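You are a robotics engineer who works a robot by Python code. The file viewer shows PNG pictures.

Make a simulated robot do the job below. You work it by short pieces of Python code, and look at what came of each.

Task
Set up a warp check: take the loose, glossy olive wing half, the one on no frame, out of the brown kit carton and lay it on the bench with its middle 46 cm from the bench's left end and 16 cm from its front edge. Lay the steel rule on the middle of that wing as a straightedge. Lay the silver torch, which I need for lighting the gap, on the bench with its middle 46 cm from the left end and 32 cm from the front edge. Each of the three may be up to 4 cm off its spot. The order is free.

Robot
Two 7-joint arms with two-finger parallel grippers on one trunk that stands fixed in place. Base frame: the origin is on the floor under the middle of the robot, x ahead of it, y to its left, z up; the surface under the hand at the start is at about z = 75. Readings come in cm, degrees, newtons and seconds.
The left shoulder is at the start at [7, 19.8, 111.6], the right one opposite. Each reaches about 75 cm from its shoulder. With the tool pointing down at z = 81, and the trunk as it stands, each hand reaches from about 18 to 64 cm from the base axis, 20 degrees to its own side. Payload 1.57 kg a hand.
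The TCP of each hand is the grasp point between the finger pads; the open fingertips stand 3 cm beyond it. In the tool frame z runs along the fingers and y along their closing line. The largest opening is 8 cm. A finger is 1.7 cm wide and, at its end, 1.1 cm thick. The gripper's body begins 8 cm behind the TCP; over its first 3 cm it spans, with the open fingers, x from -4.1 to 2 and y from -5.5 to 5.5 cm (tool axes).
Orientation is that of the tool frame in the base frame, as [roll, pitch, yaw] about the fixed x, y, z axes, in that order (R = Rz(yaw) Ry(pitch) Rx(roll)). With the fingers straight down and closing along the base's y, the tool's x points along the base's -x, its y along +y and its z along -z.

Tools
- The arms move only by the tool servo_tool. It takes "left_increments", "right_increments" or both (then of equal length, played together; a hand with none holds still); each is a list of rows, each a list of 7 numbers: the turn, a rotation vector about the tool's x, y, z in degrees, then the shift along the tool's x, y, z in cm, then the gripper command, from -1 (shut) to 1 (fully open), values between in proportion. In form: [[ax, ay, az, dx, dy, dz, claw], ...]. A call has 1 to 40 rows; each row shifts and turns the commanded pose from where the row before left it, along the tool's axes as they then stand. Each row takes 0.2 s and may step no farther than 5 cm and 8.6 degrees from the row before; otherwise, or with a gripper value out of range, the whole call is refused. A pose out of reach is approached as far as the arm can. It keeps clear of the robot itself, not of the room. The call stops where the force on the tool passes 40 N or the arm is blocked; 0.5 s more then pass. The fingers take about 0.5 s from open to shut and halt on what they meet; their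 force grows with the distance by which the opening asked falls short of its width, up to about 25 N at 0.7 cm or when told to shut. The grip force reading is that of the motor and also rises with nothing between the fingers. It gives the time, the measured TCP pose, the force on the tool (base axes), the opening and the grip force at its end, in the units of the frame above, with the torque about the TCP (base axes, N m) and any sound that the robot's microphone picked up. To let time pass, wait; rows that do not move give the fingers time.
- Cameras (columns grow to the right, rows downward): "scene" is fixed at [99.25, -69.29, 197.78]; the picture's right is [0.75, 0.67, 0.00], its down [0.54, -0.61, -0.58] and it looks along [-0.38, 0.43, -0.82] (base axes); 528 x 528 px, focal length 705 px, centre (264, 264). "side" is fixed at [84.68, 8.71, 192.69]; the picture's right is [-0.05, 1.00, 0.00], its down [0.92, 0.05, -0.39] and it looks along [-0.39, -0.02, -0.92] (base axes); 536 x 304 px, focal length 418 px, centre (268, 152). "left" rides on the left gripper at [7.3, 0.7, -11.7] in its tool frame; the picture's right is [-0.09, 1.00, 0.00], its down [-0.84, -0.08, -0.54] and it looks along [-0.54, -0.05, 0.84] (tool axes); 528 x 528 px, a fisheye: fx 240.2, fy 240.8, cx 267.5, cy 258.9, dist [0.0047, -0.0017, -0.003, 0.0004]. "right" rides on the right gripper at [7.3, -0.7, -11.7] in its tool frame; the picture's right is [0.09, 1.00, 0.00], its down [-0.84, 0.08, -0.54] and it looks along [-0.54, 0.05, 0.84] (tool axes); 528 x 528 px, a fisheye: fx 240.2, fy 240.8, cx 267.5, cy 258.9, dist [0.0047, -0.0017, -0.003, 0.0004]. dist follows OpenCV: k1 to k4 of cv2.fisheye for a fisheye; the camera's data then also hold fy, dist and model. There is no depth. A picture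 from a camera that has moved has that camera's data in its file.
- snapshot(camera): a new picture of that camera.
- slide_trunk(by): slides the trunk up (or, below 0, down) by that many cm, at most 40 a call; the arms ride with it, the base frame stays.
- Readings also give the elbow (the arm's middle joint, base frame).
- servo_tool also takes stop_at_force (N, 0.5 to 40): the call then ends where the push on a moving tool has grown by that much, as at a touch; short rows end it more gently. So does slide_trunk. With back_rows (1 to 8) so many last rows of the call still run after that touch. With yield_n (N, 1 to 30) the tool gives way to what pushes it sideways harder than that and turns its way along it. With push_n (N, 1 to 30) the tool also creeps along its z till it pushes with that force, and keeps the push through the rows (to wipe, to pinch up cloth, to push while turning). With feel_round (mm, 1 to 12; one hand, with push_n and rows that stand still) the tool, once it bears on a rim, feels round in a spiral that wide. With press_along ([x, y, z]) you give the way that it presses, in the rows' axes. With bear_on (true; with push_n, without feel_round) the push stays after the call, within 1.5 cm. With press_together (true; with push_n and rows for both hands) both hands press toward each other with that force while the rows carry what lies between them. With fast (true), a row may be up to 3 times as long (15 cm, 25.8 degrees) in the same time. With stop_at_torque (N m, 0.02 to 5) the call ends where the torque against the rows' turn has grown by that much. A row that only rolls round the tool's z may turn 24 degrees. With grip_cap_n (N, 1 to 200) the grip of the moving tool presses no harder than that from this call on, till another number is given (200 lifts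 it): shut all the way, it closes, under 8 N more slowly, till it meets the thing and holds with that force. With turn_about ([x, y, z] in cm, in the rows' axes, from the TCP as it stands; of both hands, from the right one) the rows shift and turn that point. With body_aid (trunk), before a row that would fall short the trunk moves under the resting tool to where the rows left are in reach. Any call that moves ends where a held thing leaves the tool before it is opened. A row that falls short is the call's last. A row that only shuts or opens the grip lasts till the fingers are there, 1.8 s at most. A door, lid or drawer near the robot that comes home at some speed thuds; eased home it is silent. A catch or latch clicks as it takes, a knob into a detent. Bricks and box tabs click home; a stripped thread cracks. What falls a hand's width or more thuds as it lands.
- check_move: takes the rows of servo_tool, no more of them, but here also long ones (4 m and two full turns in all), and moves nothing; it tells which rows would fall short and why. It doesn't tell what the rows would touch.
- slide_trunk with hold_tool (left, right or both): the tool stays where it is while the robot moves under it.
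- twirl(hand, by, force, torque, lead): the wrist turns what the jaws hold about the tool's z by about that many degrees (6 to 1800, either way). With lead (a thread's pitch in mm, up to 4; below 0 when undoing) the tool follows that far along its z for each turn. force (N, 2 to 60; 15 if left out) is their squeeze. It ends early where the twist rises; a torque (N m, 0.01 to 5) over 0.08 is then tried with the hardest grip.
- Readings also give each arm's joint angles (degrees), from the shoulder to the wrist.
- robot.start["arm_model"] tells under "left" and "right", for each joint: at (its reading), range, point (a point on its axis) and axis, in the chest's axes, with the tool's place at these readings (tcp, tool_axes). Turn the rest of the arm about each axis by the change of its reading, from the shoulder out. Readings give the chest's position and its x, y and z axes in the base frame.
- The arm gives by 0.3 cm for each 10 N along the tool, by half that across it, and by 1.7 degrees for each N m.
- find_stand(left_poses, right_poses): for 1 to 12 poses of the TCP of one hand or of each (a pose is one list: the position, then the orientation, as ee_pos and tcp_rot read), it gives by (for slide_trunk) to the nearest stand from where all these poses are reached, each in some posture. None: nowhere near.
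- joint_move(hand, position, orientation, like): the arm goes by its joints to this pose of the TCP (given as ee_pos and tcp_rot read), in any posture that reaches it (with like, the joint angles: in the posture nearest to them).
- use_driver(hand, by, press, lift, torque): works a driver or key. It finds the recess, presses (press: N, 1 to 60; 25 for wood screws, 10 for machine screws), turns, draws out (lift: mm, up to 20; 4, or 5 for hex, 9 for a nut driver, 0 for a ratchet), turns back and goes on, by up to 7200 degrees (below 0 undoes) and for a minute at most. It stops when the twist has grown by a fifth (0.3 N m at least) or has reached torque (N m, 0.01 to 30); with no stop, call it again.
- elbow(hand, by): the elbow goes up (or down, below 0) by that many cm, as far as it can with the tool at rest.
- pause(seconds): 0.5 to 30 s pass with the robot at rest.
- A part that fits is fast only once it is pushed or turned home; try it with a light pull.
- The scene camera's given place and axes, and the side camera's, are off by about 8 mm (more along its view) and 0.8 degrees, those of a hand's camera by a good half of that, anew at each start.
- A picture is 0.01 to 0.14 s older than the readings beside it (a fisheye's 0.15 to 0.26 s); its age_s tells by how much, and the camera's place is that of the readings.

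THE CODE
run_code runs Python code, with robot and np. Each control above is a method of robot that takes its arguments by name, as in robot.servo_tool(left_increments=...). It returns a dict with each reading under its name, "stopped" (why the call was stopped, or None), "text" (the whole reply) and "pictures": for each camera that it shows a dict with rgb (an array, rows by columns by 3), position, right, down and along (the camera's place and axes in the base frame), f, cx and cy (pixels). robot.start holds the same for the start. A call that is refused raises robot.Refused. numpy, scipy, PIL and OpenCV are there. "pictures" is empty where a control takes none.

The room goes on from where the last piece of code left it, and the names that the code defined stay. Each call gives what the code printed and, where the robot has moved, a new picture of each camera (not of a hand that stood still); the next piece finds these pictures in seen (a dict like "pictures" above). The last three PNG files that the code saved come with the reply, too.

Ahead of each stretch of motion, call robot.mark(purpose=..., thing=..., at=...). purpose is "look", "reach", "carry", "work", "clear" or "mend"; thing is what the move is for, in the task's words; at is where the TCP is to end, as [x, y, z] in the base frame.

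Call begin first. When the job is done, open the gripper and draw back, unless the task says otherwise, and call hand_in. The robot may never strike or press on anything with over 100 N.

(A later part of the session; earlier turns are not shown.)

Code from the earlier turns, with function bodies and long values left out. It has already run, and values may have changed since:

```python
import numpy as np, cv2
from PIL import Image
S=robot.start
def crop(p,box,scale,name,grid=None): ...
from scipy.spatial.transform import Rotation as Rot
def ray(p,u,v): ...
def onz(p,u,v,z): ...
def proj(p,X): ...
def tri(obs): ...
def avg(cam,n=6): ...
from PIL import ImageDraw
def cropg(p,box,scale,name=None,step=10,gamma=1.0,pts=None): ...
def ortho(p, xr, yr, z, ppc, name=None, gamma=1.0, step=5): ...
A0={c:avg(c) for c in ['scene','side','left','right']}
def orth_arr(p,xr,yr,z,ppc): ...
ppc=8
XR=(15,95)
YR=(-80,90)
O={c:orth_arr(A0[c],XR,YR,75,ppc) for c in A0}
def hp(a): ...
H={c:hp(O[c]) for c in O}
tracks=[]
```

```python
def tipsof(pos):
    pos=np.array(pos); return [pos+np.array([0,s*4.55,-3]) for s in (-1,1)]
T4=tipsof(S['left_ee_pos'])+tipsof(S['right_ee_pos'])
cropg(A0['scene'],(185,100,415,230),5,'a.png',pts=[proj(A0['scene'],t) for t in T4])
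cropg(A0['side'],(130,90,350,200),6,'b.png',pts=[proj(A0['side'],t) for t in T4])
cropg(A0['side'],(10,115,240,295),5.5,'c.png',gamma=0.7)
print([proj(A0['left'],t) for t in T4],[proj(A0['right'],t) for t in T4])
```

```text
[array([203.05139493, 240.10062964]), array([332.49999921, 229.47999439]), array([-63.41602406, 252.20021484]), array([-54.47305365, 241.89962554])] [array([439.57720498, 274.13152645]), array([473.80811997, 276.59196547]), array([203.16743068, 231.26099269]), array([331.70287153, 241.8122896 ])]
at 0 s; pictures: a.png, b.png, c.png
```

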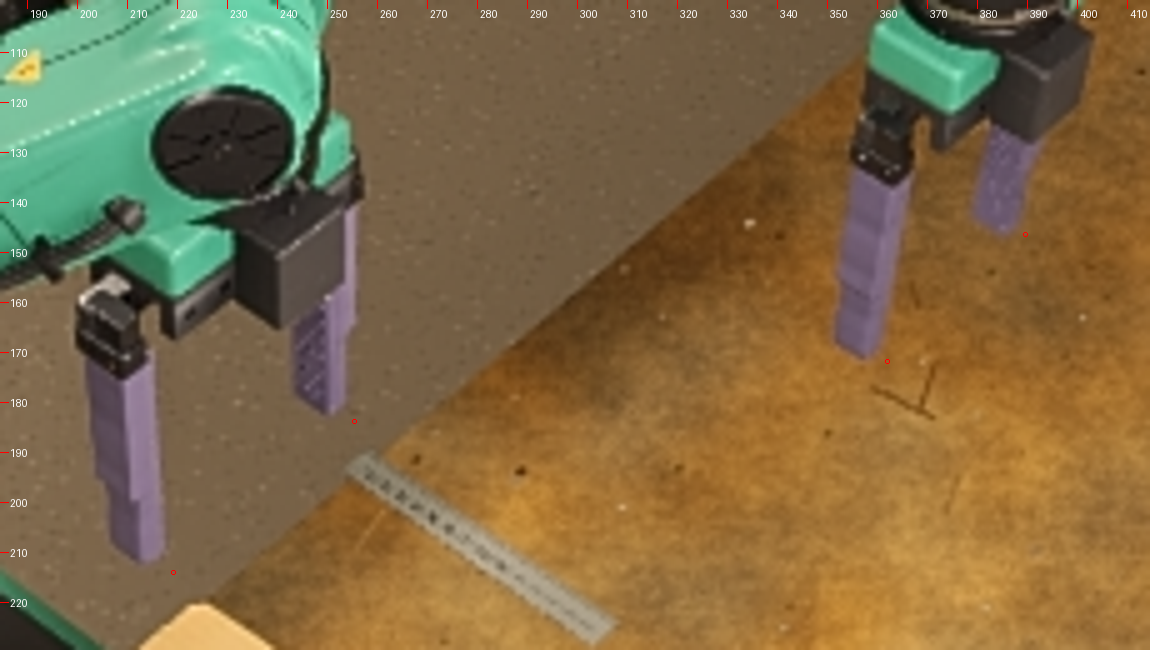

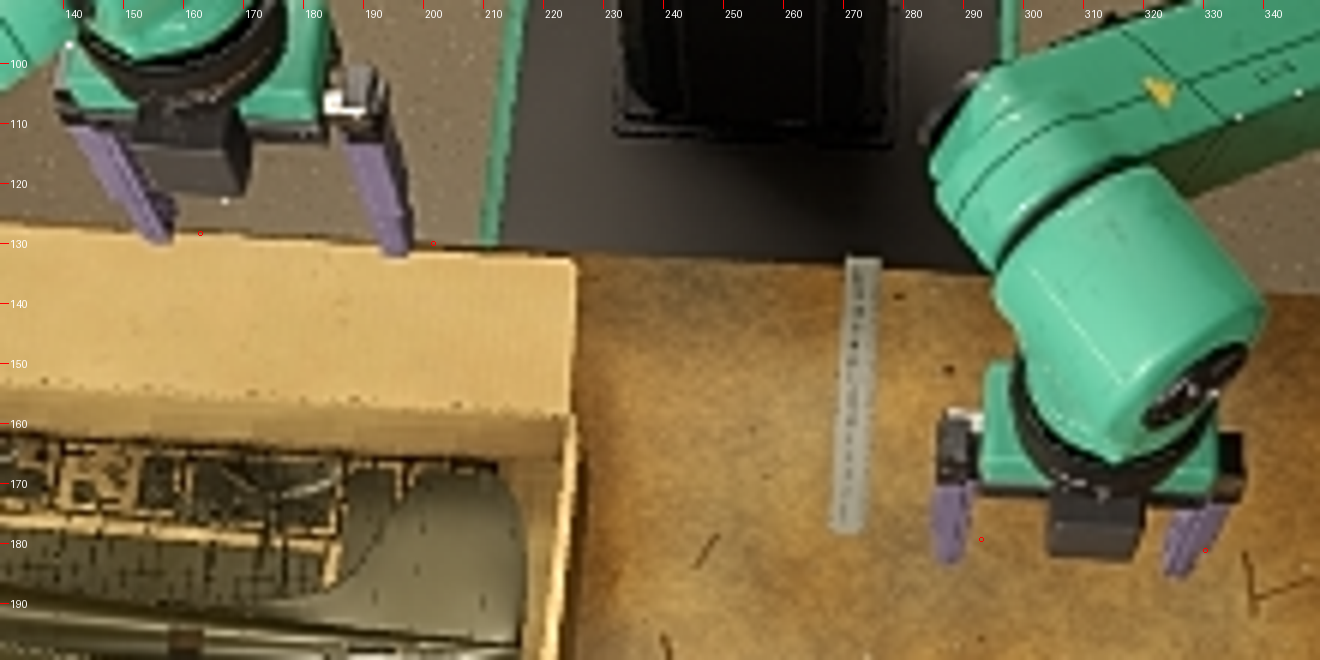

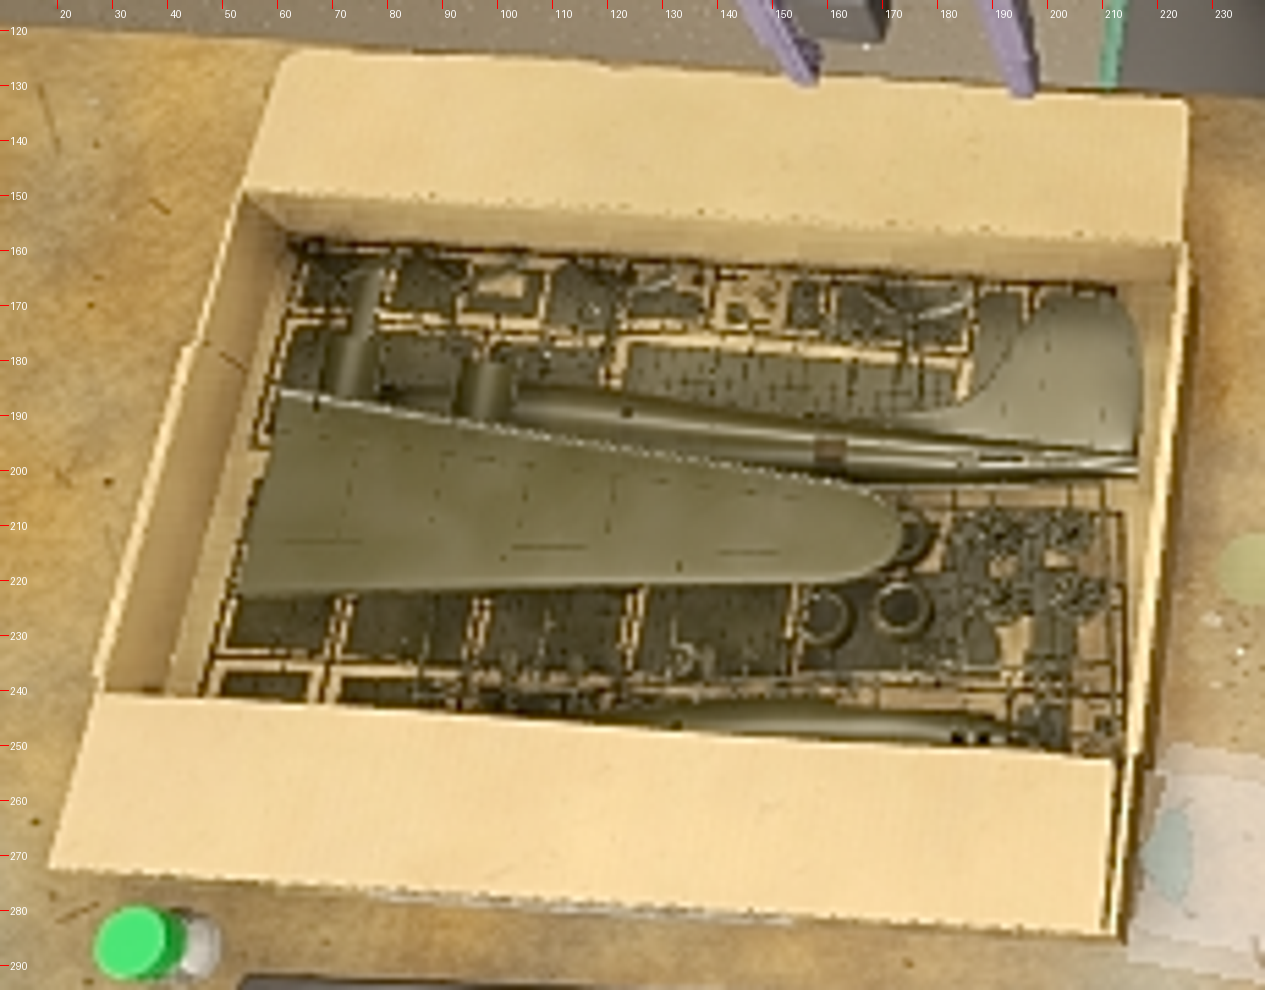

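```python
from scipy.optimize import least_squares
def corr(p,c):
    q=dict(p); B=np.stack([p['right'],p['down'],p['along']],1)
    B2=B@Rot.from_rotvec(np.radians(c[:3])).as_matrix()
    q['right'],q['down'],q['along']=B2[:,0],B2[:,1],B2[:,2]
    q['position']=np.array(p['position'])+B@c[3:]
    return q
cams=['scene','side','left','right']
tipobs={'scene':[(355.5,168.5),(383.8,144),(211.7,208.8),(248.5,179.3)],'side':[(287.5,180.7),(325.5,182.7),(156,127.7),(195.5,129.7)]}
def res(v):
    C={c:corr(A0[c],v[6*i:6*i+6]) for i,c in enumerate(cams)}; z=v[24]; r=[]
    for (xy,tr) in tracks:
        Ps=np.array([onz(C[c],*tr[c],z)[:2] for c in tr]); r+=list(((Ps-Ps.mean(0))/0.08).ravel())
    for c in tipobs:
        for t,o in zip(T4,tipobs[c]): r+=list((proj(C[c],t)-o)/1.0)
    for i,c in enumerate(cams):
        s=1 if i<2 else .55
        r+=list(v[6*i:6*i+3]/(0.5*s))+list(v[6*i+3:6*i+6]/(np.array([.5,.5,.9])*s))
    r.append((z-75)/0.7)
    return np.array(r)
v0=np.zeros(25);v0[24]=75
sol=least_squares(res,v0,loss='soft_l1')
np.set_printoptions(precision=2,suppress=True,linewidth=150)
CC={c:sol.x[6*i:6*i+6] for i,c in enumerate(cams)}
print(CC,sol.x[24]); r=res(sol.x); print(np.median(abs(r)),r[-41:])
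C0={c:corr(A0[c],CC[c]) for c in cams}
ortho(C0['side'],(15,85),(-60,85),sol.x[24],9,'a.png')
cropg(A0['left'],(170,190,380,300),6,'b.png',pts=[proj(C0['left'],np.array(S['left_ee_pos'])+[a,b,-3]) for a in(-.85,.85) for b in (-5.1,-4,4,5.1)])
cropg(A0['right'],(170,190,380,300),6,'c.png',pts=[proj(C0['right'],np.array(S['right_ee_pos'])+[a,b,-3]) for a in(-.85,.85) for b in (-5.1,-4,4,5.1)])
```

```text
{'scene': array([-0.1 ,  0.53, -0.63,  0.19,  0.5 ,  0.28]), 'side': array([-0.12,  0.58, -0.78,  0.25, -0.32,  1.33]), 'left': array([ 0.06, -0.33,  0.08,  0.1 , -0.06,  0.12]), 'right': array([ 0.03,  0.19,  0.26, -0.03, -0.06, -0.36])} 75.29905854091793
0.1016132789821711 [ 0.07  0.32 -0.32  0.    0.31  0.3   0.08  0.08  0.26 -0.21 -0.05  0.07  0.23 -0.68  0.25 -0.33 -0.21  1.06 -1.26  0.39  1.    0.31 -0.25  1.16
 -1.55  0.51 -0.64  1.48  0.21 -1.2   0.28  0.38 -0.21  0.25  0.11  0.71  0.96 -0.12 -0.23 -0.73  0.43]
at 0 s; pictures: a.png, b.png, c.png
```

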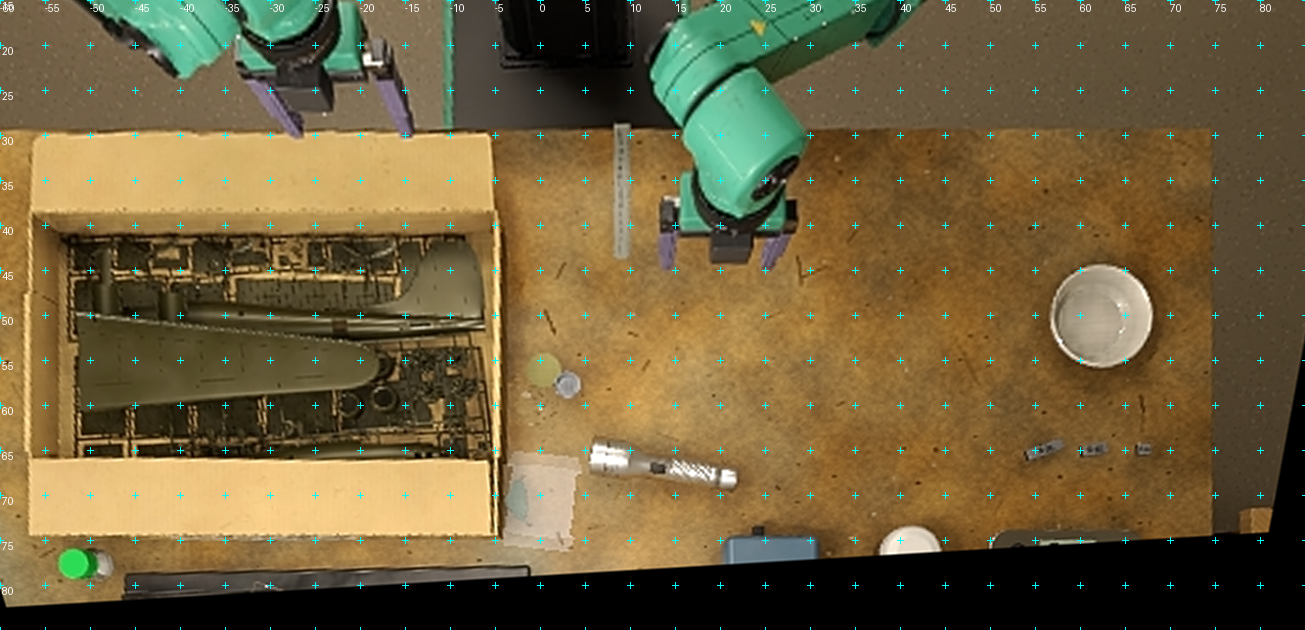

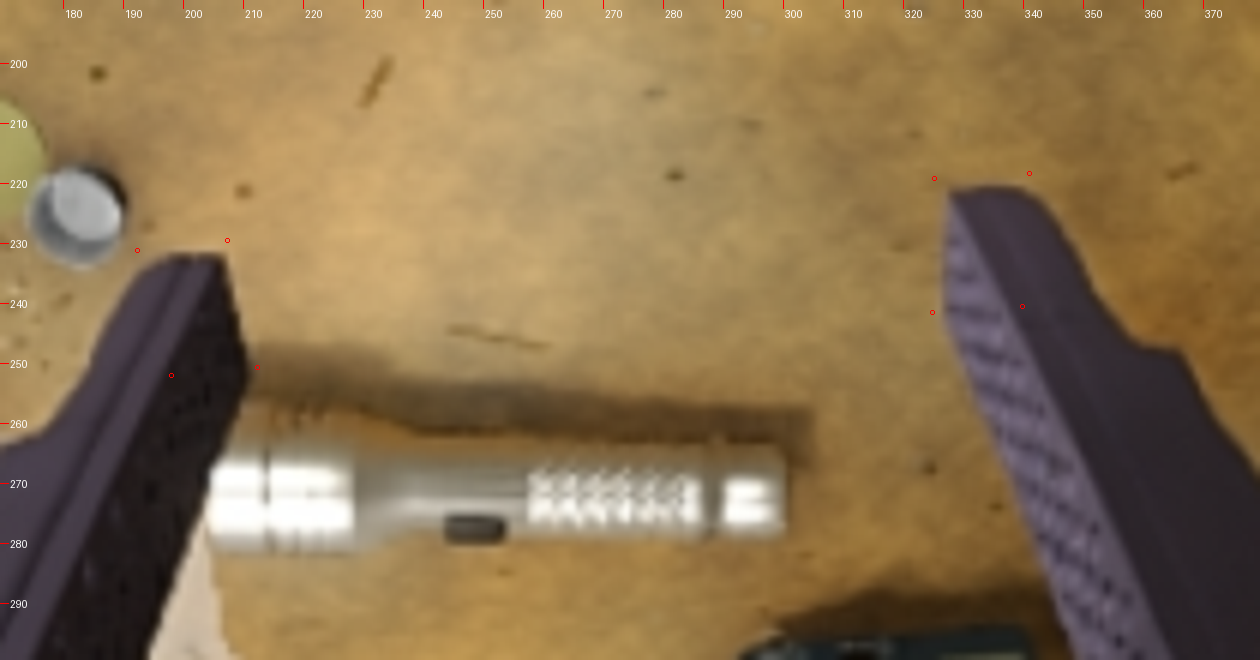

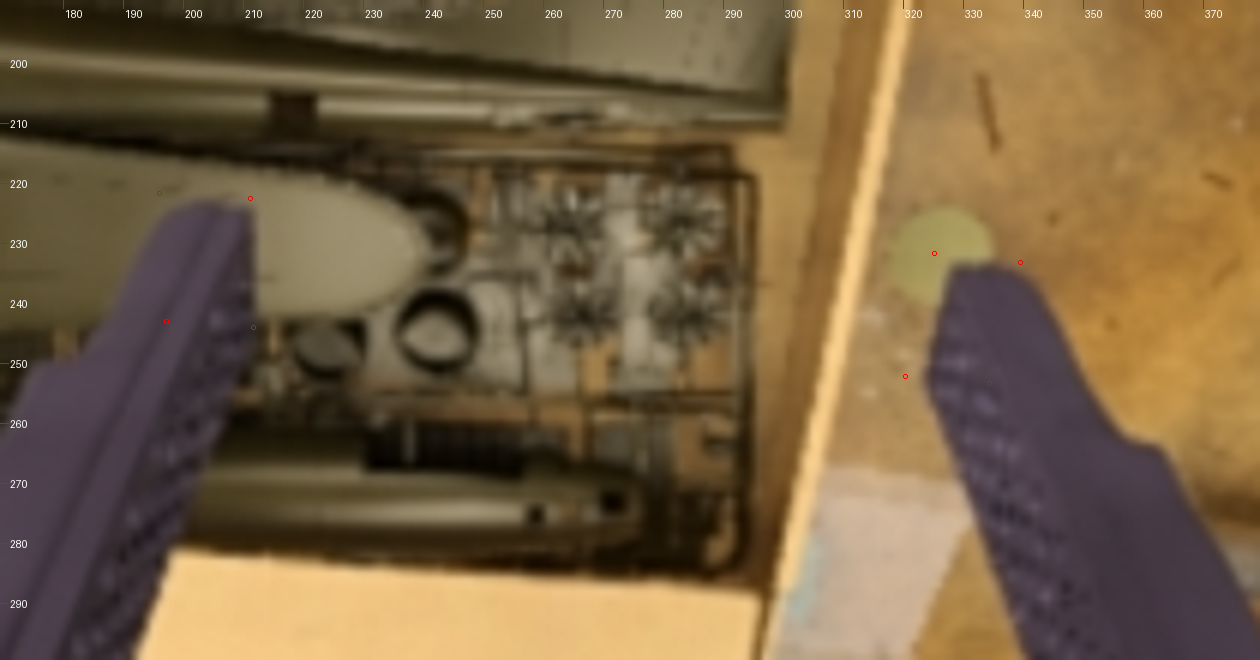

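```python
def T(name,**kw):
    X,e=tri([(C0[c],*uv) for c,uv in kw.items()]); print(name,X,e); return X
T('rootLE',scene=(124,433),side=(60.5,186),right=(92.5,205.5))
T('rootTE',scene=(166,468),side=(53.3,223.5),right=(104,247.7))
T('tip',scene=(270,333),side=(173.5,211.5),right=(241,231))
T('fus window',scene=(236.5,333.7),side=(160.3,196.5),right=(218.3,207.7))
T('fus hole',scene=(192.5,365.5),side=(123.5,189.5),right=(164.7,200.5))
T('cowl',scene=(284,340),side=(173.7,224.7),right=(242.3,244.5))
T('cowl2',scene=(273.3,355.7),side=(159.3,226.7),right=(224,247))
T('carton near-left rim',scene=(254.5,240.5),side=(223.5,158.7),right=(322.5,161.5))
T('carton far-left rim',scene=(354,316),side=(212.3,252.5),right=(296,288.5))
T('carton far flap',scene=(387,337),side=(210,283.5),right=(293,314.5))
T('carton near flap',scene=(224,220),side=(225,132.5),right=(328,111))
T('nacelle2 front',scene=(157,380),side=(98,180.3),right=(131,190.7))
T('nacelle1 front',scene=(125,405),side=(74,177),right=(102,188.5))
ims=[ortho(C0[c],(40,66),(-54,-10),78.5,16,gamma=.65) for c in cams]
def tile(ims,nc,name):
    w,h=ims[0].size; nr=(len(ims)+nc-1)//nc; o=Image.new('RGB',(w*nc,h*nr))
    for i,m in enumerate(ims): o.paste(m,((i%nc)*w,(i//nc)*h))
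    o.save(name)
tile(ims,2,'a.png')
ims=[ortho(C0[c],(58,76),(0,28),76.8,22,gamma=.9) for c in cams]
tile(ims,2,'b.png')
ims=[ortho(C0[c],(26,46),(4,14),75.3,32,gamma=.9,step=2) for c in cams]
tile(ims,4,'c.png')
```

```text
rootLE [ 51.2  -49.87  79.05] [0.23, 0.32, 0.19]
rootTE [ 61.53 -49.21  79.2 ] [0.18, 0.32, 0.2]
tip [ 56.27 -17.29  77.89] [0.26, 0.29, 0.05]
fus window [ 51.83 -21.75  77.69] [0.03, 0.05, 0.04]
fus hole [ 50.57 -32.37  78.09] [0.05, 0.1, 0.07]
cowl [ 59.52 -16.77  77.74] [0.16, 0.09, 0.17]
cowl2 [ 60.32 -20.61  77.79] [0.08, 0.1, 0.06]
carton near-left rim [40.8  -4.62 81.2 ] [0.12, 0.12, 0.07]
carton far-left rim [67.05 -5.04 81.09] [0.07, 0.11, 0.06]
carton far flap [74.64 -4.64 81.4 ] [0.08, 0.07, 0.09]
carton near flap [32.46 -4.97 81.16] [0.08, 0.09, 0.13]
nacelle2 front [ 48.42 -39.33  79.15] [0.19, 0.32, 0.18]
nacelle1 front [ 47.78 -46.49  79.06] [0.19, 0.31, 0.18]
at 0 s; pictures: a.png, b.png, c.png
```

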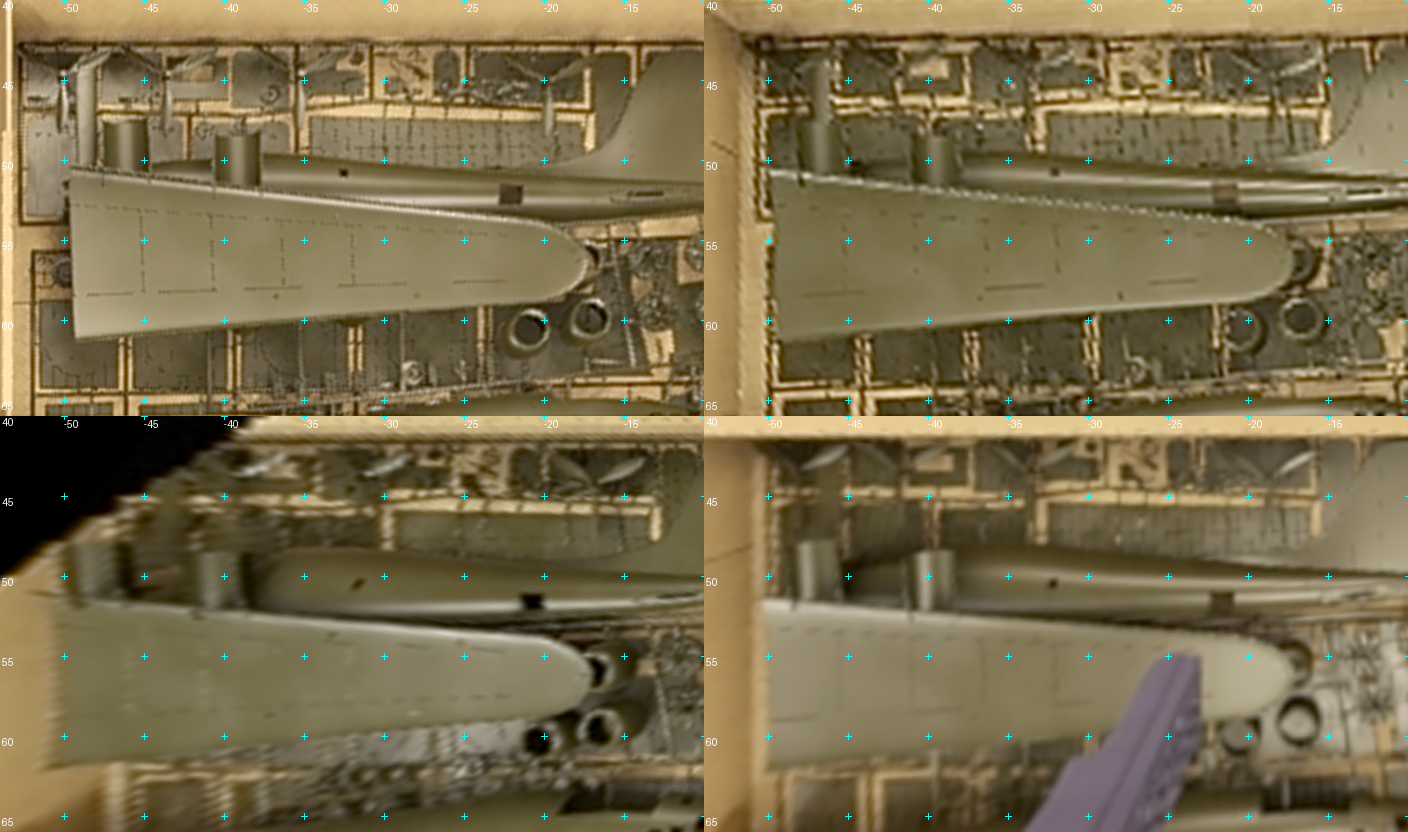

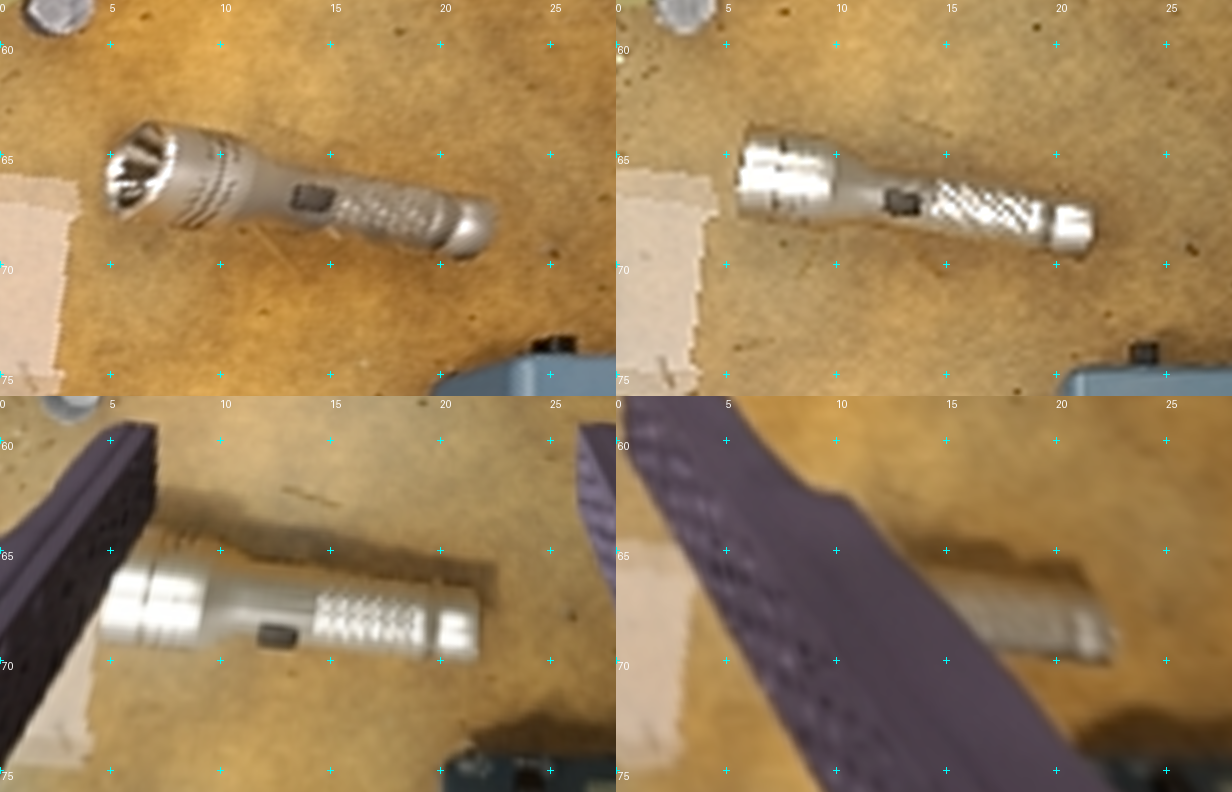

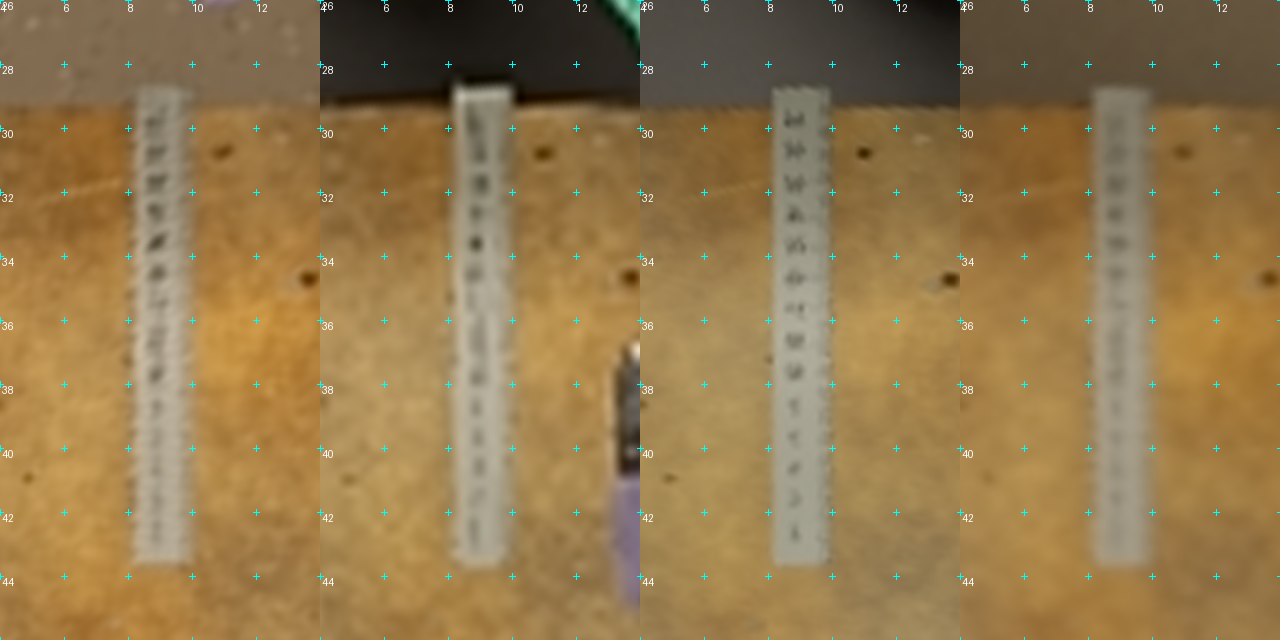

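```python
def Rm(rpy): return Rot.from_euler('xyz',rpy,degrees=True).as_matrix()
def rpy(R): return Rot.from_matrix(R).as_euler('xyz',degrees=True)
def Rz(a): return Rot.from_euler('z',a,degrees=True).as_matrix()
def frame(x,z):
    z=np.array(z,float);z/=np.linalg.norm(z);x=np.array(x,float);x-=z*(x@z);x/=np.linalg.norm(x)
    return np.stack([x,np.cross(z,x),z],1)
def pose6(p,R): return [float(v) for v in list(p)+list(rpy(R))]
def torchR(yaw,th):
    a=np.array([np.sin(np.radians(yaw)),np.cos(np.radians(yaw)),0]); c=np.array([a[1],-a[0],0])
    return frame(-a,c*np.sin(np.radians(th))-np.array([0,0,np.cos(np.radians(th))]))
for th in (14,16,18,20,22,25):
    R=torchR(9.5,th); p=np.array([67.5,15.3,76.9])-2.4*R[:,2]
    print(th,robot.find_stand(left_poses=[pose6(p,R)])['text'])
def wingR(th): # camera on +y side, wrist leaning to +y
    return frame([0,1,0],[0,-np.sin(np.radians(th)),-np.cos(np.radians(th))])
for th in (10,15,20,25,30):
    R=wingR(th); p=np.array([56,-30,78.2])-2.7*R[:,2]
    R2=Rz(180)@R; p2=np.array([45,25.2,75.6])-2.7*R2[:,2]
    print('turned',th,robot.find_stand(right_poses=[pose6(p,R),pose6(p2,R2)])['text'])
for th in (-25,-30,-35,-40):
    R=wingR(th); p=np.array([56,-31,78.2])-2.7*R[:,2]
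    R2=R; p2=np.array([45.5,31,75.6])-2.7*R2[:,2]
    print('same',th,robot.find_stand(right_poses=[pose6(p,R)])['text'],robot.find_stand(right_poses=[pose6(p2,R2)])['text'])
```

```text
14 by: None
16 by: None
18 by: None
20 by: None
22 by: -10.0
25 by: -10.0
turned 10 by: None
turned 15 by: None
turned 20 by: None
turned 25 by: None
turned 30 by: None
same -25 by: None by: None
same -30 by: None by: None
same -35 by: None by: None
same -40 by: None by: None
at 0 s; pictures: scene, side
```

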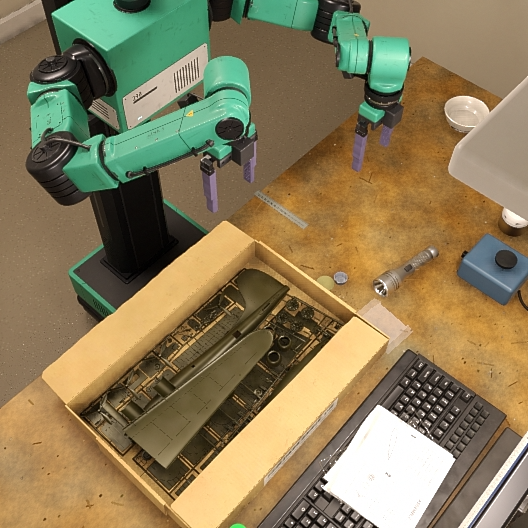

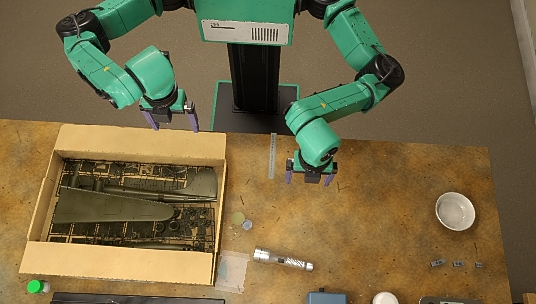

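```python
AM=S['arm_model']
def fk(side,q,full=False):
    m=AM[side]; R=np.eye(3); t=np.zeros(3); pts=[]
    for i in range(7):
        p=np.array(m['point'][i]); a=np.array(m['axis'][i]); a=a/np.linalg.norm(a)
        pts.append(R@p+t)
        Ri=Rot.from_rotvec(a*np.radians(q[i]-m['at'][i])).as_matrix()
        t=R@(p-Ri@p)+t; R=R@Ri
    P=R@np.array(m['tcp'])+t; Rt=R@np.array(m['tool_axes']).T
    return (P,Rt,np.array(pts)) if full else (P,Rt)
CH=np.array(S['chest position']); CA=np.array(S['chest axes']).T
def ik(side,p,R,dz=0,q0=None,n=1):
    m=AM[side]; lo,hi=np.array(m['range']).T
    pc=CA.T@(np.array(p)-CH-[0,0,dz]); Rc=CA.T@R
    best=None; rng=np.random.default_rng(0)
    for k in range(n):
        s=np.clip(np.array(m['at'] if q0 is None else q0,float),lo+.5,hi-.5) if k==0 else rng.uniform(lo+5,hi-5)
        def f(q):
            P,Rt=fk(side,q); return np.r_[P-pc,Rot.from_matrix(Rt@Rc.T).as_rotvec()*30,(q-s)*1e-3]
        r=least_squares(f,s,bounds=(lo,hi),max_nfev=60); e=np.linalg.norm(r.fun[:6])
        if best is None or e<best[0]: best=(e,r.x)
        if e<0.05: break
    return best
Rv=frame([0,1,0],[0,0,-1])
for x in (35,40,45,50,55):
    row=''
    for y in (-45,-40,-35,-30,-5,0,5,10,15,20):
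        row+=f" {y}:{robot.find_stand(right_poses=[pose6([x,y,80],Rv)])['by']}"
    print(x,row)
# farthest wrist reach by direction
for ang in (-30,-15,0,15,25,35,45,55):
    d=np.array([np.cos(np.radians(ang)),np.sin(np.radians(ang)),0]); m=AM['right']; lo,hi=np.array(m['range']).T
    tgt=np.array([6.66,-19.84,0])+70*d
    r=least_squares(lambda q: fk('right',q,True)[2][5]-tgt,np.clip(m['at'],lo+1,hi-1),bounds=(lo,hi))
    w=fk('right',r.x,True)[2][5]; print(ang,w,np.linalg.norm(w-[6.66,-19.84,0]),r.x[:4])
```

```text
35  -45:0.0 -40:0.0 -35:0.0 -30:0.0 -5:0.0 0:0.0 5:0.0 10:0.0 15:-10.0 20:None
40  -45:0.0 -40:0.0 -35:0.0 -30:0.0 -5:0.0 0:0.0 5:0.0 10:-10.0 15:0.0 20:None
45  -45:-10.0 -40:0.0 -35:0.0 -30:0.0 -5:0.0 0:0.0 5:-10.0 10:-10.0 15:None 20:None
50  -45:-10.0 -40:-10.0 -35:-10.0 -30:-10.0 -5:-10.0 0:-10.0 5:-10.0 10:None 15:None 20:None
55  -45:None -40:-10.0 -35:-10.0 -30:-10.0 -5:-10.0 0:-10.0 5:None 10:None 15:None 20:None
-30 [ 54.2  -47.29   0.01] 54.89406990394722 [ 86.02  35.52 -59.26  23.  ]
-15 [ 59.68 -34.05   0.01] 54.894074527983385 [ 86.09  20.3  -55.99  23.  ]
0 [ 61.55 -19.84   0.01] 54.89406529067415 [ 87.3    5.86 -67.03  23.  ]
15 [59.68 -5.63  0.01] 54.89408388947453 [ 89.    -8.68 -83.27  23.  ]
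25 [56.41  3.36  0.01] 54.894433191793404 [  95.48  -21.37 -144.2    23.01]
35 [51.97 10.86  0.01] 54.734319737101075 [ 89.78 -23.   -90.09  31.78]
45 [46.3  16.38  0.01] 53.698199770058416 [ 89.77 -23.   -90.06  47.05]
55 [39.74 20.07  0.01] 51.836031934239884 [ 89.76 -23.   -90.06  61.57]
at 0 s; pictures: scene, side
```

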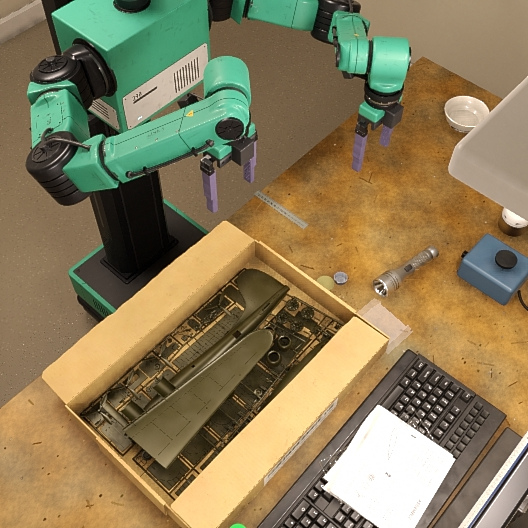

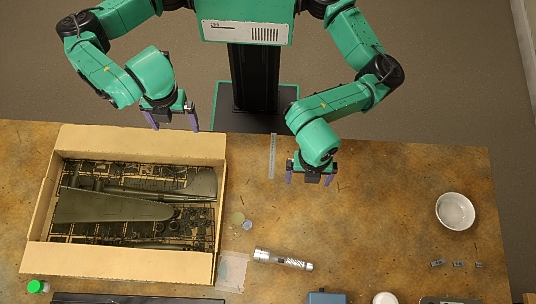

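```python
from scipy.spatial.transform import Slerp
from scipy.ndimage import gaussian_filter1d
LAST=dict(S)
GRIP={'left':1.0,'right':1.0}
def gw(w): return float(np.clip(w/4-1,-1,1))
def cur(side): return np.array(LAST[side+'_ee_pos'],float),Rm(LAST[side+'_tcp_rot'])
def to_rows(p0,R0,poses):
    rows=[]
    for p,R,g in poses:
        rows.append([float(v) for v in list(np.degrees(Rot.from_matrix(R0.T@R).as_rotvec()))+list(R0.T@(p-p0))+[np.clip(g,-1,1)]])
        p0,R0=p,R
    return rows
def plan(side,wps,v=3.5,w=7.5,smooth=0.6,start=None,ramp=2.0):
    p0,R0=cur(side) if start is None else start
    Ps=[p0];Rs=[R0];Gs=[GRIP[side]]
    for p,R,g in wps:
        Ps.append(np.array(p,float) if p is not None else Ps[-1]);Rs.append(R if R is not None else Rs[-1]);Gs.append(g if g is not None else Gs[-1])
    ts=[0]
    for i in range(1,len(Ps)):
        ts.append(ts[-1]+max(np.linalg.norm(Ps[i]-Ps[i-1])/v,np.degrees(Rot.from_matrix(Rs[i-1].T@Rs[i]).magnitude())/w,1e-3))
    ts=np.array(ts);L=ts[-1]
    tt=np.linspace(0,L,400);PP=np.stack([np.interp(tt,ts,np.array(Ps)[:,k]) for k in range(3)],1)
    if len(Ps)>2 and smooth>0:
        ext=np.r_[2*PP[0]-PP[:0:-1],PP,2*PP[-1]-PP[-2::-1]]
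        PP=gaussian_filter1d(ext,min(smooth/L*400,90),axis=0)[399:799]
    n=max(1,int(np.ceil(L)))
    while True:
        k=np.arange(n)+.5; sp=np.minimum(1,np.minimum(k,n-k)/ramp) if ramp>0 else np.ones(n)
        if sp.sum()>=L: break
        n+=1
    s=np.minimum(np.cumsum(sp)/sp.sum()*L,L)
    sl=Slerp(ts,Rot.from_matrix(np.array(Rs)))
    poses=[(np.array([np.interp(t,tt,PP[:,k]) for k in range(3)]),sl(t).as_matrix(),np.interp(t,ts,Gs)) for t in s]
    return to_rows(p0,R0,poses),poses
def show(r,side):
    print('t',r.get('t'),'stopped',r.get('stopped'))
    for k in r:
        if k.startswith(side): print(' ',k,r[k])
    print('\n'.join(l for l in r['text'].split('\n') if not l.startswith(('left_','right_','t:','chest axes','trunk'))))
def run(side,rows,quiet=False,**kw):
    r=robot.servo_tool(**{side+'_increments':rows},**kw); LAST.update(r); GRIP[side]=rows[-1][6]
    if not quiet: show(r,side)
    return r
def chk(side,rows): 
    t=robot.check_move(**{side+'_increments':rows})['text']; print(len(rows),'rows:',t); return t
def look(cam,n=6): return corr(avg(cam,n),CC[cam])
Rt=torchR(9.5,22); axis_pt=np.array([67.5,15.3,77.0]); pg=axis_pt-2.4*Rt[:,2]; pre=pg-6*Rt[:,2]
print(pg,pre)
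robot.mark(purpose='reach',thing='silver torch',at=[float(v) for v in pg])
r=robot.slide_trunk(by=-12); LAST.update(r); print(r['text'])
rows,_=plan('left',[(pre,Rt,gw(4.2))])
chk('left',rows+[[0,0,0,0,0,2,0]]*3)
```

```text
[66.61 15.45 79.23] [64.4  15.82 84.79]
t: 2.0
left_ee_pos: [50.85, 17.69, 87.07]
left_tcp_rot: [-180.0, -0.1, 180.0]
left_contact_force: [-0.1, 0.6, -0.6]
left_torque: [0.0, -0.01, 0.0]
left_gripper_width: 8.0
left_finger_force: 0.0
left_joint angles: [77.1, 37.0, -57.0, 94.5, 80.7, -115.5, 52.3]
left_elbow: [28.05, 32.76, 96.36]
right_ee_pos: [42.98, -13.46, 96.03]
right_tcp_rot: [-180.0, -0.2, 180.0]
right_contact_force: [0.4, -2.0, 0.3]
right_torque: [0.0, 0.0, -0.03]
right_gripper_width: 8.0
right_finger_force: 0.1
right_joint angles: [101.7, 40.5, -72.8, 84.0, -83.1, 115.4, -133.6]
right_elbow: [27.03, -34.22, 104.5]
trunk travel left (down, up): [-57.0, 37.0]
chest position: [0.3, 0.08, 99.52]
chest axes: [[1.0, 0.0, -0.0028], [0.0, 1.0, 0.0], [0.0028, 0.0, 1.0]]
17 rows: every row is in reach
at 2 s; pictures: scene, right, left, side
```

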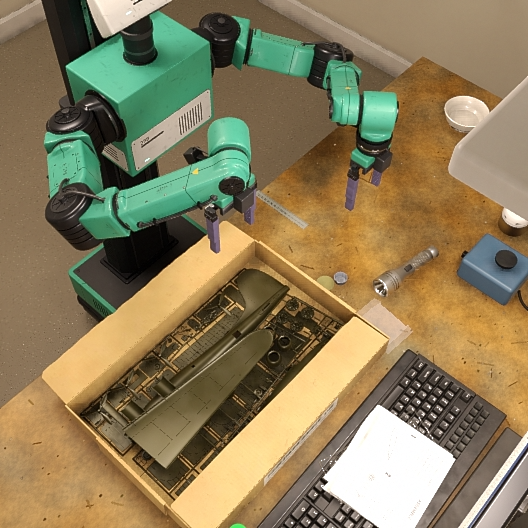

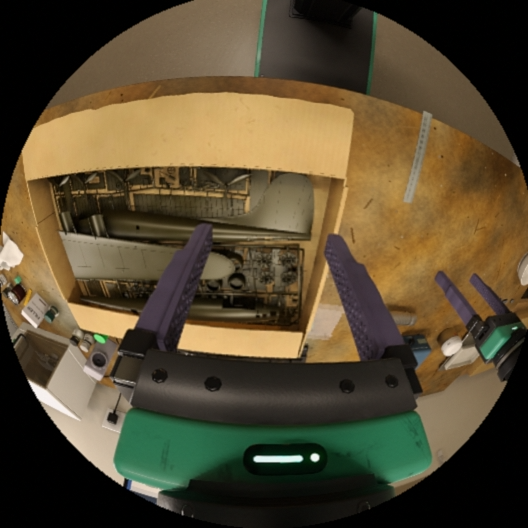

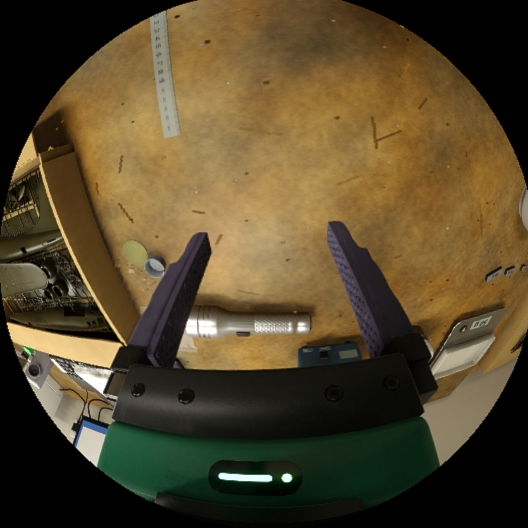

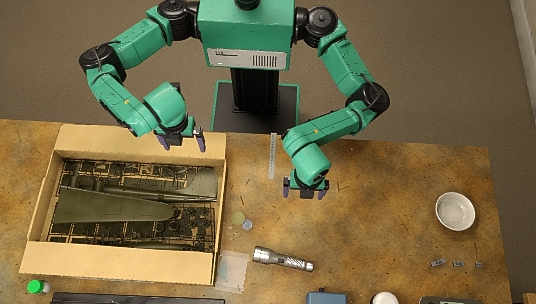

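```python
C1={c:look(c) for c in cams}
r=run('left',rows)
print(pre,rpy(Rt))
L2=look('left')
cropg(L2,(150,60,390,340),4,'a.png',step=20,pts=[proj(L2,axis_pt+np.array([.166,.986,0])*s) for s in (-9.5,-6,-3,0,3,6.5)])
cropg(C1['left'],(170,280,330,360),7,'b.png',pts=[proj(C1['left'],axis_pt+np.array([.166,.986,0])*s) for s in (-9.5,-6,-3,0,3,6.5)])
cropg(C1['right'],(45,180,265,320),6,'c.png',gamma=.7,step=20)
```

```text
t 6.1 stopped None
  left_ee_pos [64.42, 15.73, 84.78]
  left_tcp_rot [-157.9, -0.2, -99.4]
  left_contact_force [0.0, 0.1, 0.0]
  left_torque [0.02, 0.04, 0.01]
  left_gripper_width 4.18
  left_finger_force 0.0
  left_joint angles [80.5, 27.6, -67.2, 72.4, 64.6, -85.4, 120.8]
  left_elbow [30.12, 29.07, 97.02]
  left joints allow a turn about the tool's z of [290.0, -90.0]
left joints allow a turn about the tool's z of: [290.0, -90.0]
chest position: [0.34, 0.07, 99.51]
[64.4  15.82 84.79] [-158.     0.   -99.5]
at 6 s; pictures: scene, left, side, a.png, b.png, c.png
```

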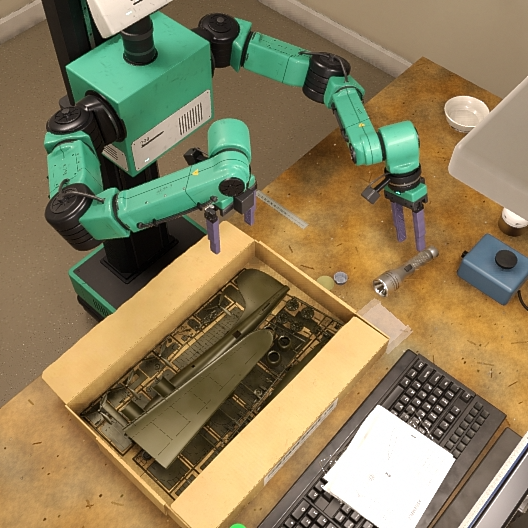

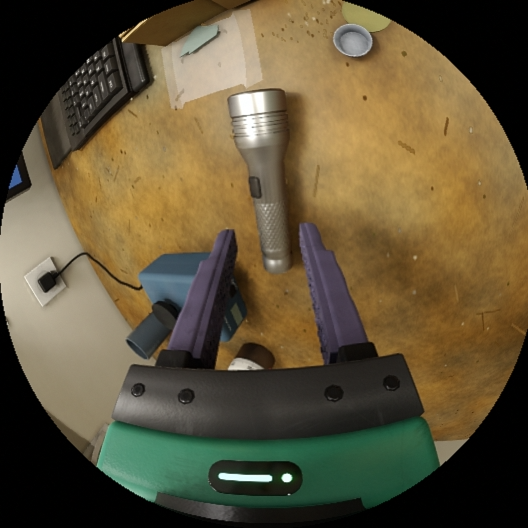

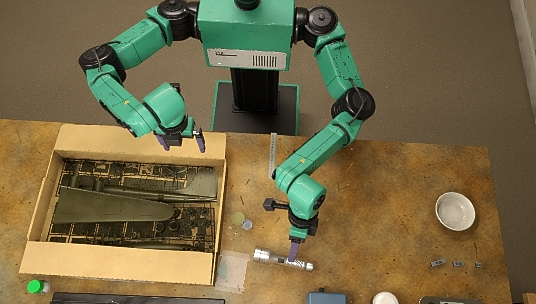

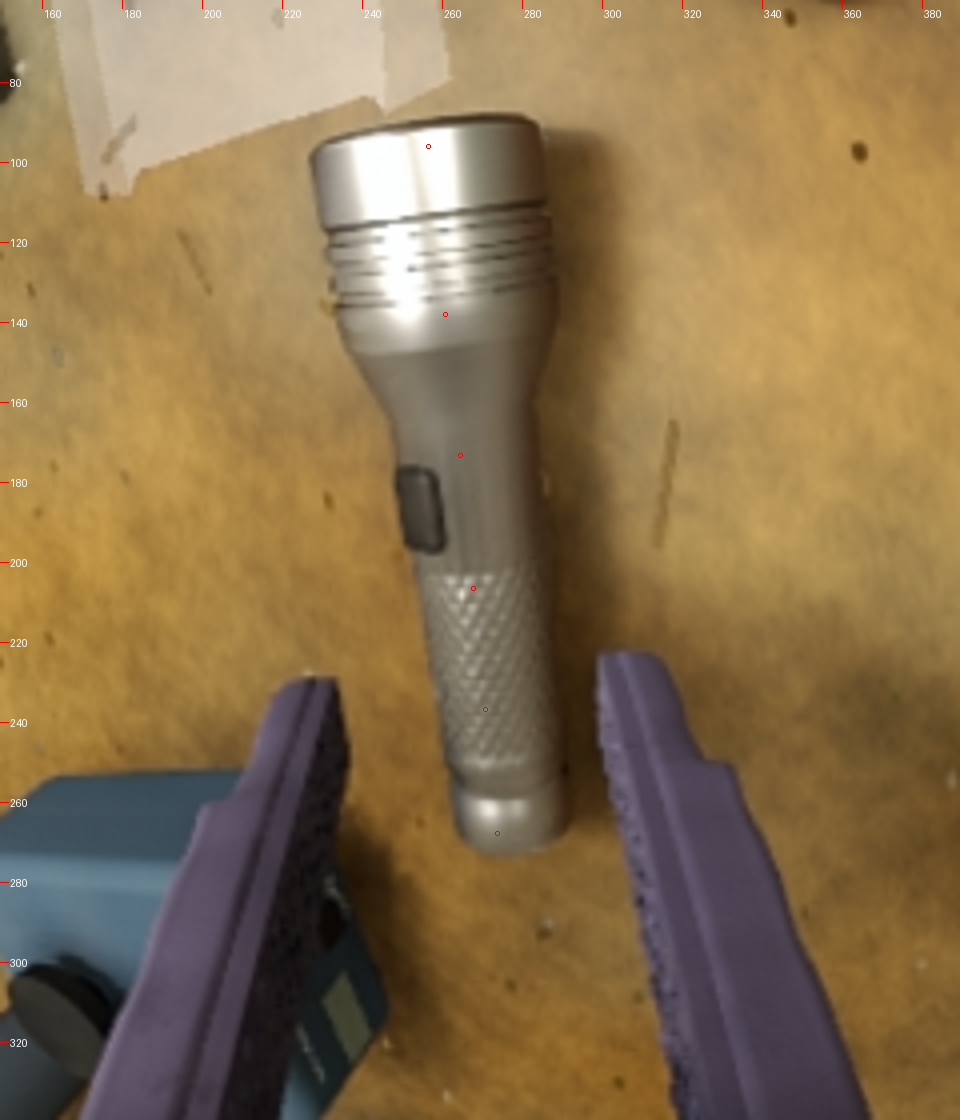

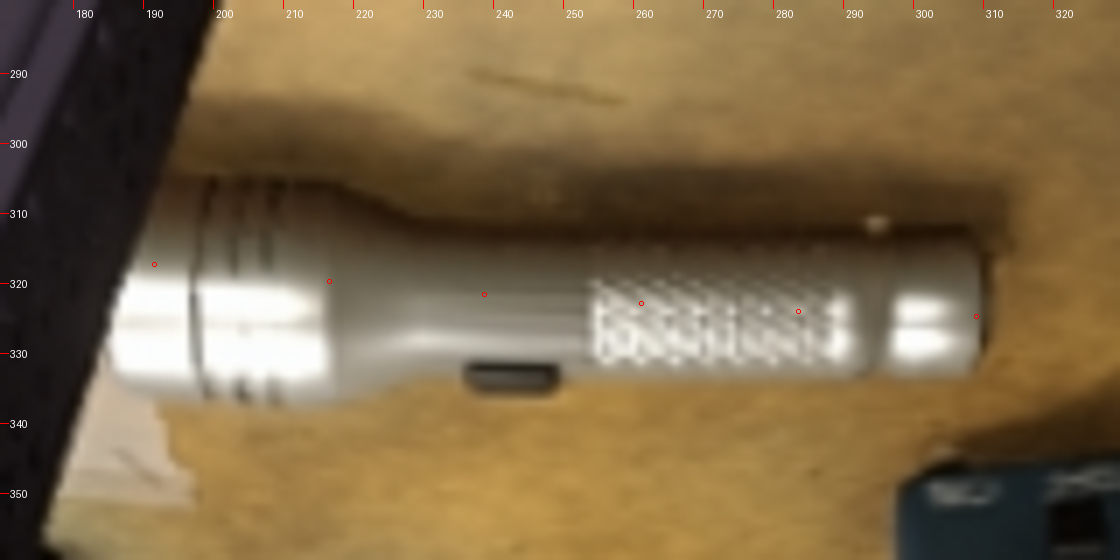

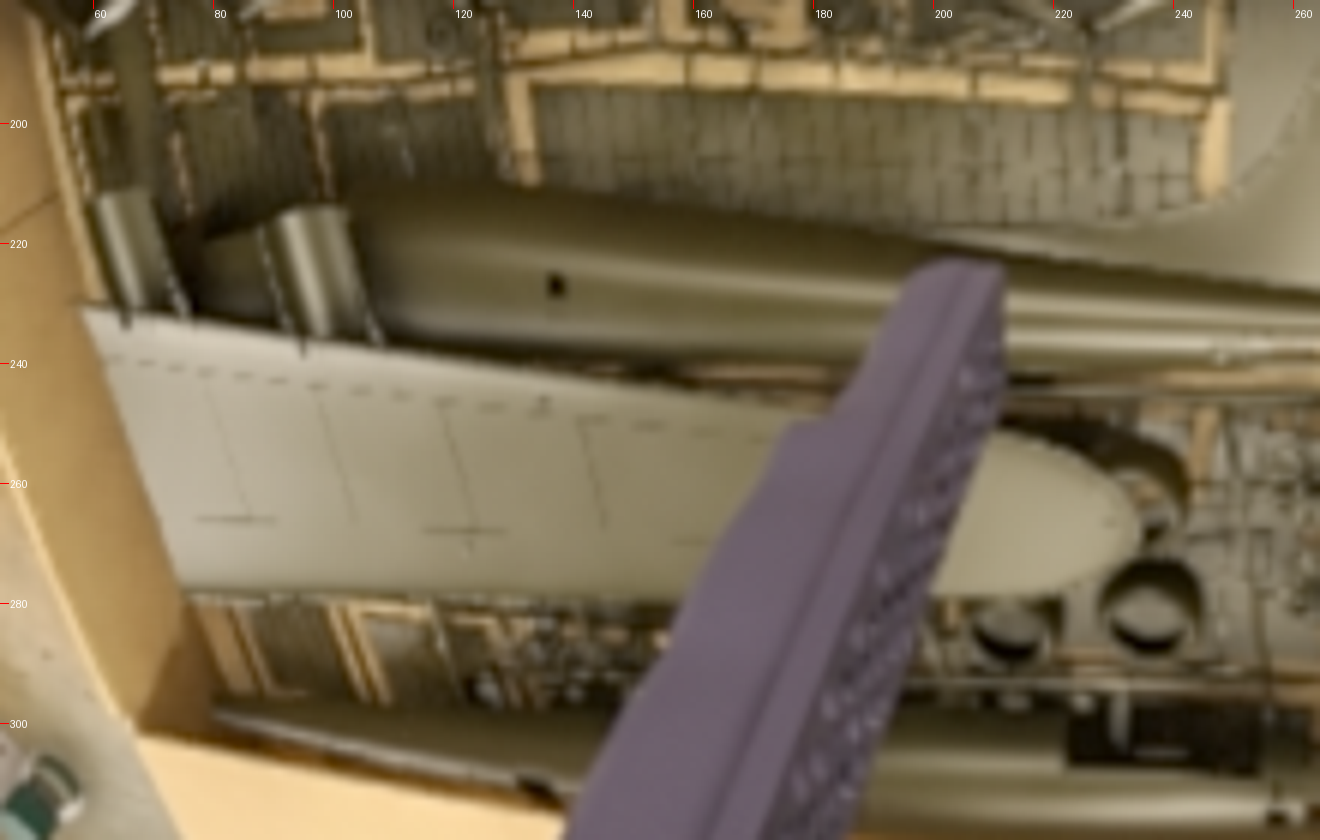

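```python
obs=[(L2,254,205,0),(L2,286.5,203,0),(L2,262.5,260,0),(L2,290.5,258,0),(L2,228.3,107,1),(L2,286.3,102,1),
(C1['left'],260,313.5,0),(C1['left'],260,333,0),(C1['left'],303,312.5,0),(C1['left'],303,333.7,0),(C1['left'],210,305,1),(C1['left'],210,337.5,1)]
for (x,y,k) in [(66.15,15,0),(68.6,14.6,0),(67.1,21,0),(69.55,20.7,0),(63.8,7,1),(67.9,6.4,1)]:
    u,v=proj(C0['side'],[x,y,76.8]); obs.append((C0['side'],u,v,k))
def f(v):
    P=np.array([v[0],15.5,v[1]]);a=np.array([v[2],1,v[3]]);a/=np.linalg.norm(a);r=[]
    for p,u,w,k in obs:
        o,d=ray(p,u,w);n=np.cross(a,d);n/=np.linalg.norm(n);r.append(abs((o-P)@n)-v[4+k])
    return r
s=least_squares(f,[67.5,77,.16,0,1.25,2]);print(s.x,s.fun)
print(tri([(L2,254,186),(C1['left'],242.7,333.5),(C0['side'],*proj(C0['side'],[67.15,13.0,76.8])),(C0['scene'],*proj(C0['scene'],[66.95,14.2,76.8]))]))
print('switch end',onz(L2,256,197.5,78.3))
# bench height from a mark seen from three places
print(tri([(L2,316.3,180),(C1['left'],247.5,292),(C0['left'],252.5,245.5)]))
print(tri([(L2,318,164.5),(C1['left'],236.5,289.7),(C0['left'],244,244)]))
```

```text
[67.4  77.05  0.17 -0.05  1.33  2.14] [-0.06  0.21 -0.06  0.18 -0.03  0.15 -0.12  0.06  0.06  0.17 -0.02  0.1  -0.24  0.02 -0.15 -0.08 -0.13 -0.08]
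(array([67.44, 12.92, 78.68]), [0.06, 0.06, 0.01, 0.03])
switch end [67.68 13.97 78.3 ]
(array([63.26, 13.94, 75.38]), [0.08, 0.05, 0.03])
(array([62.83, 12.58, 75.36]), [0.03, 0.04, 0.05])
at 6 s; pictures: none, as the robot has not moved
```

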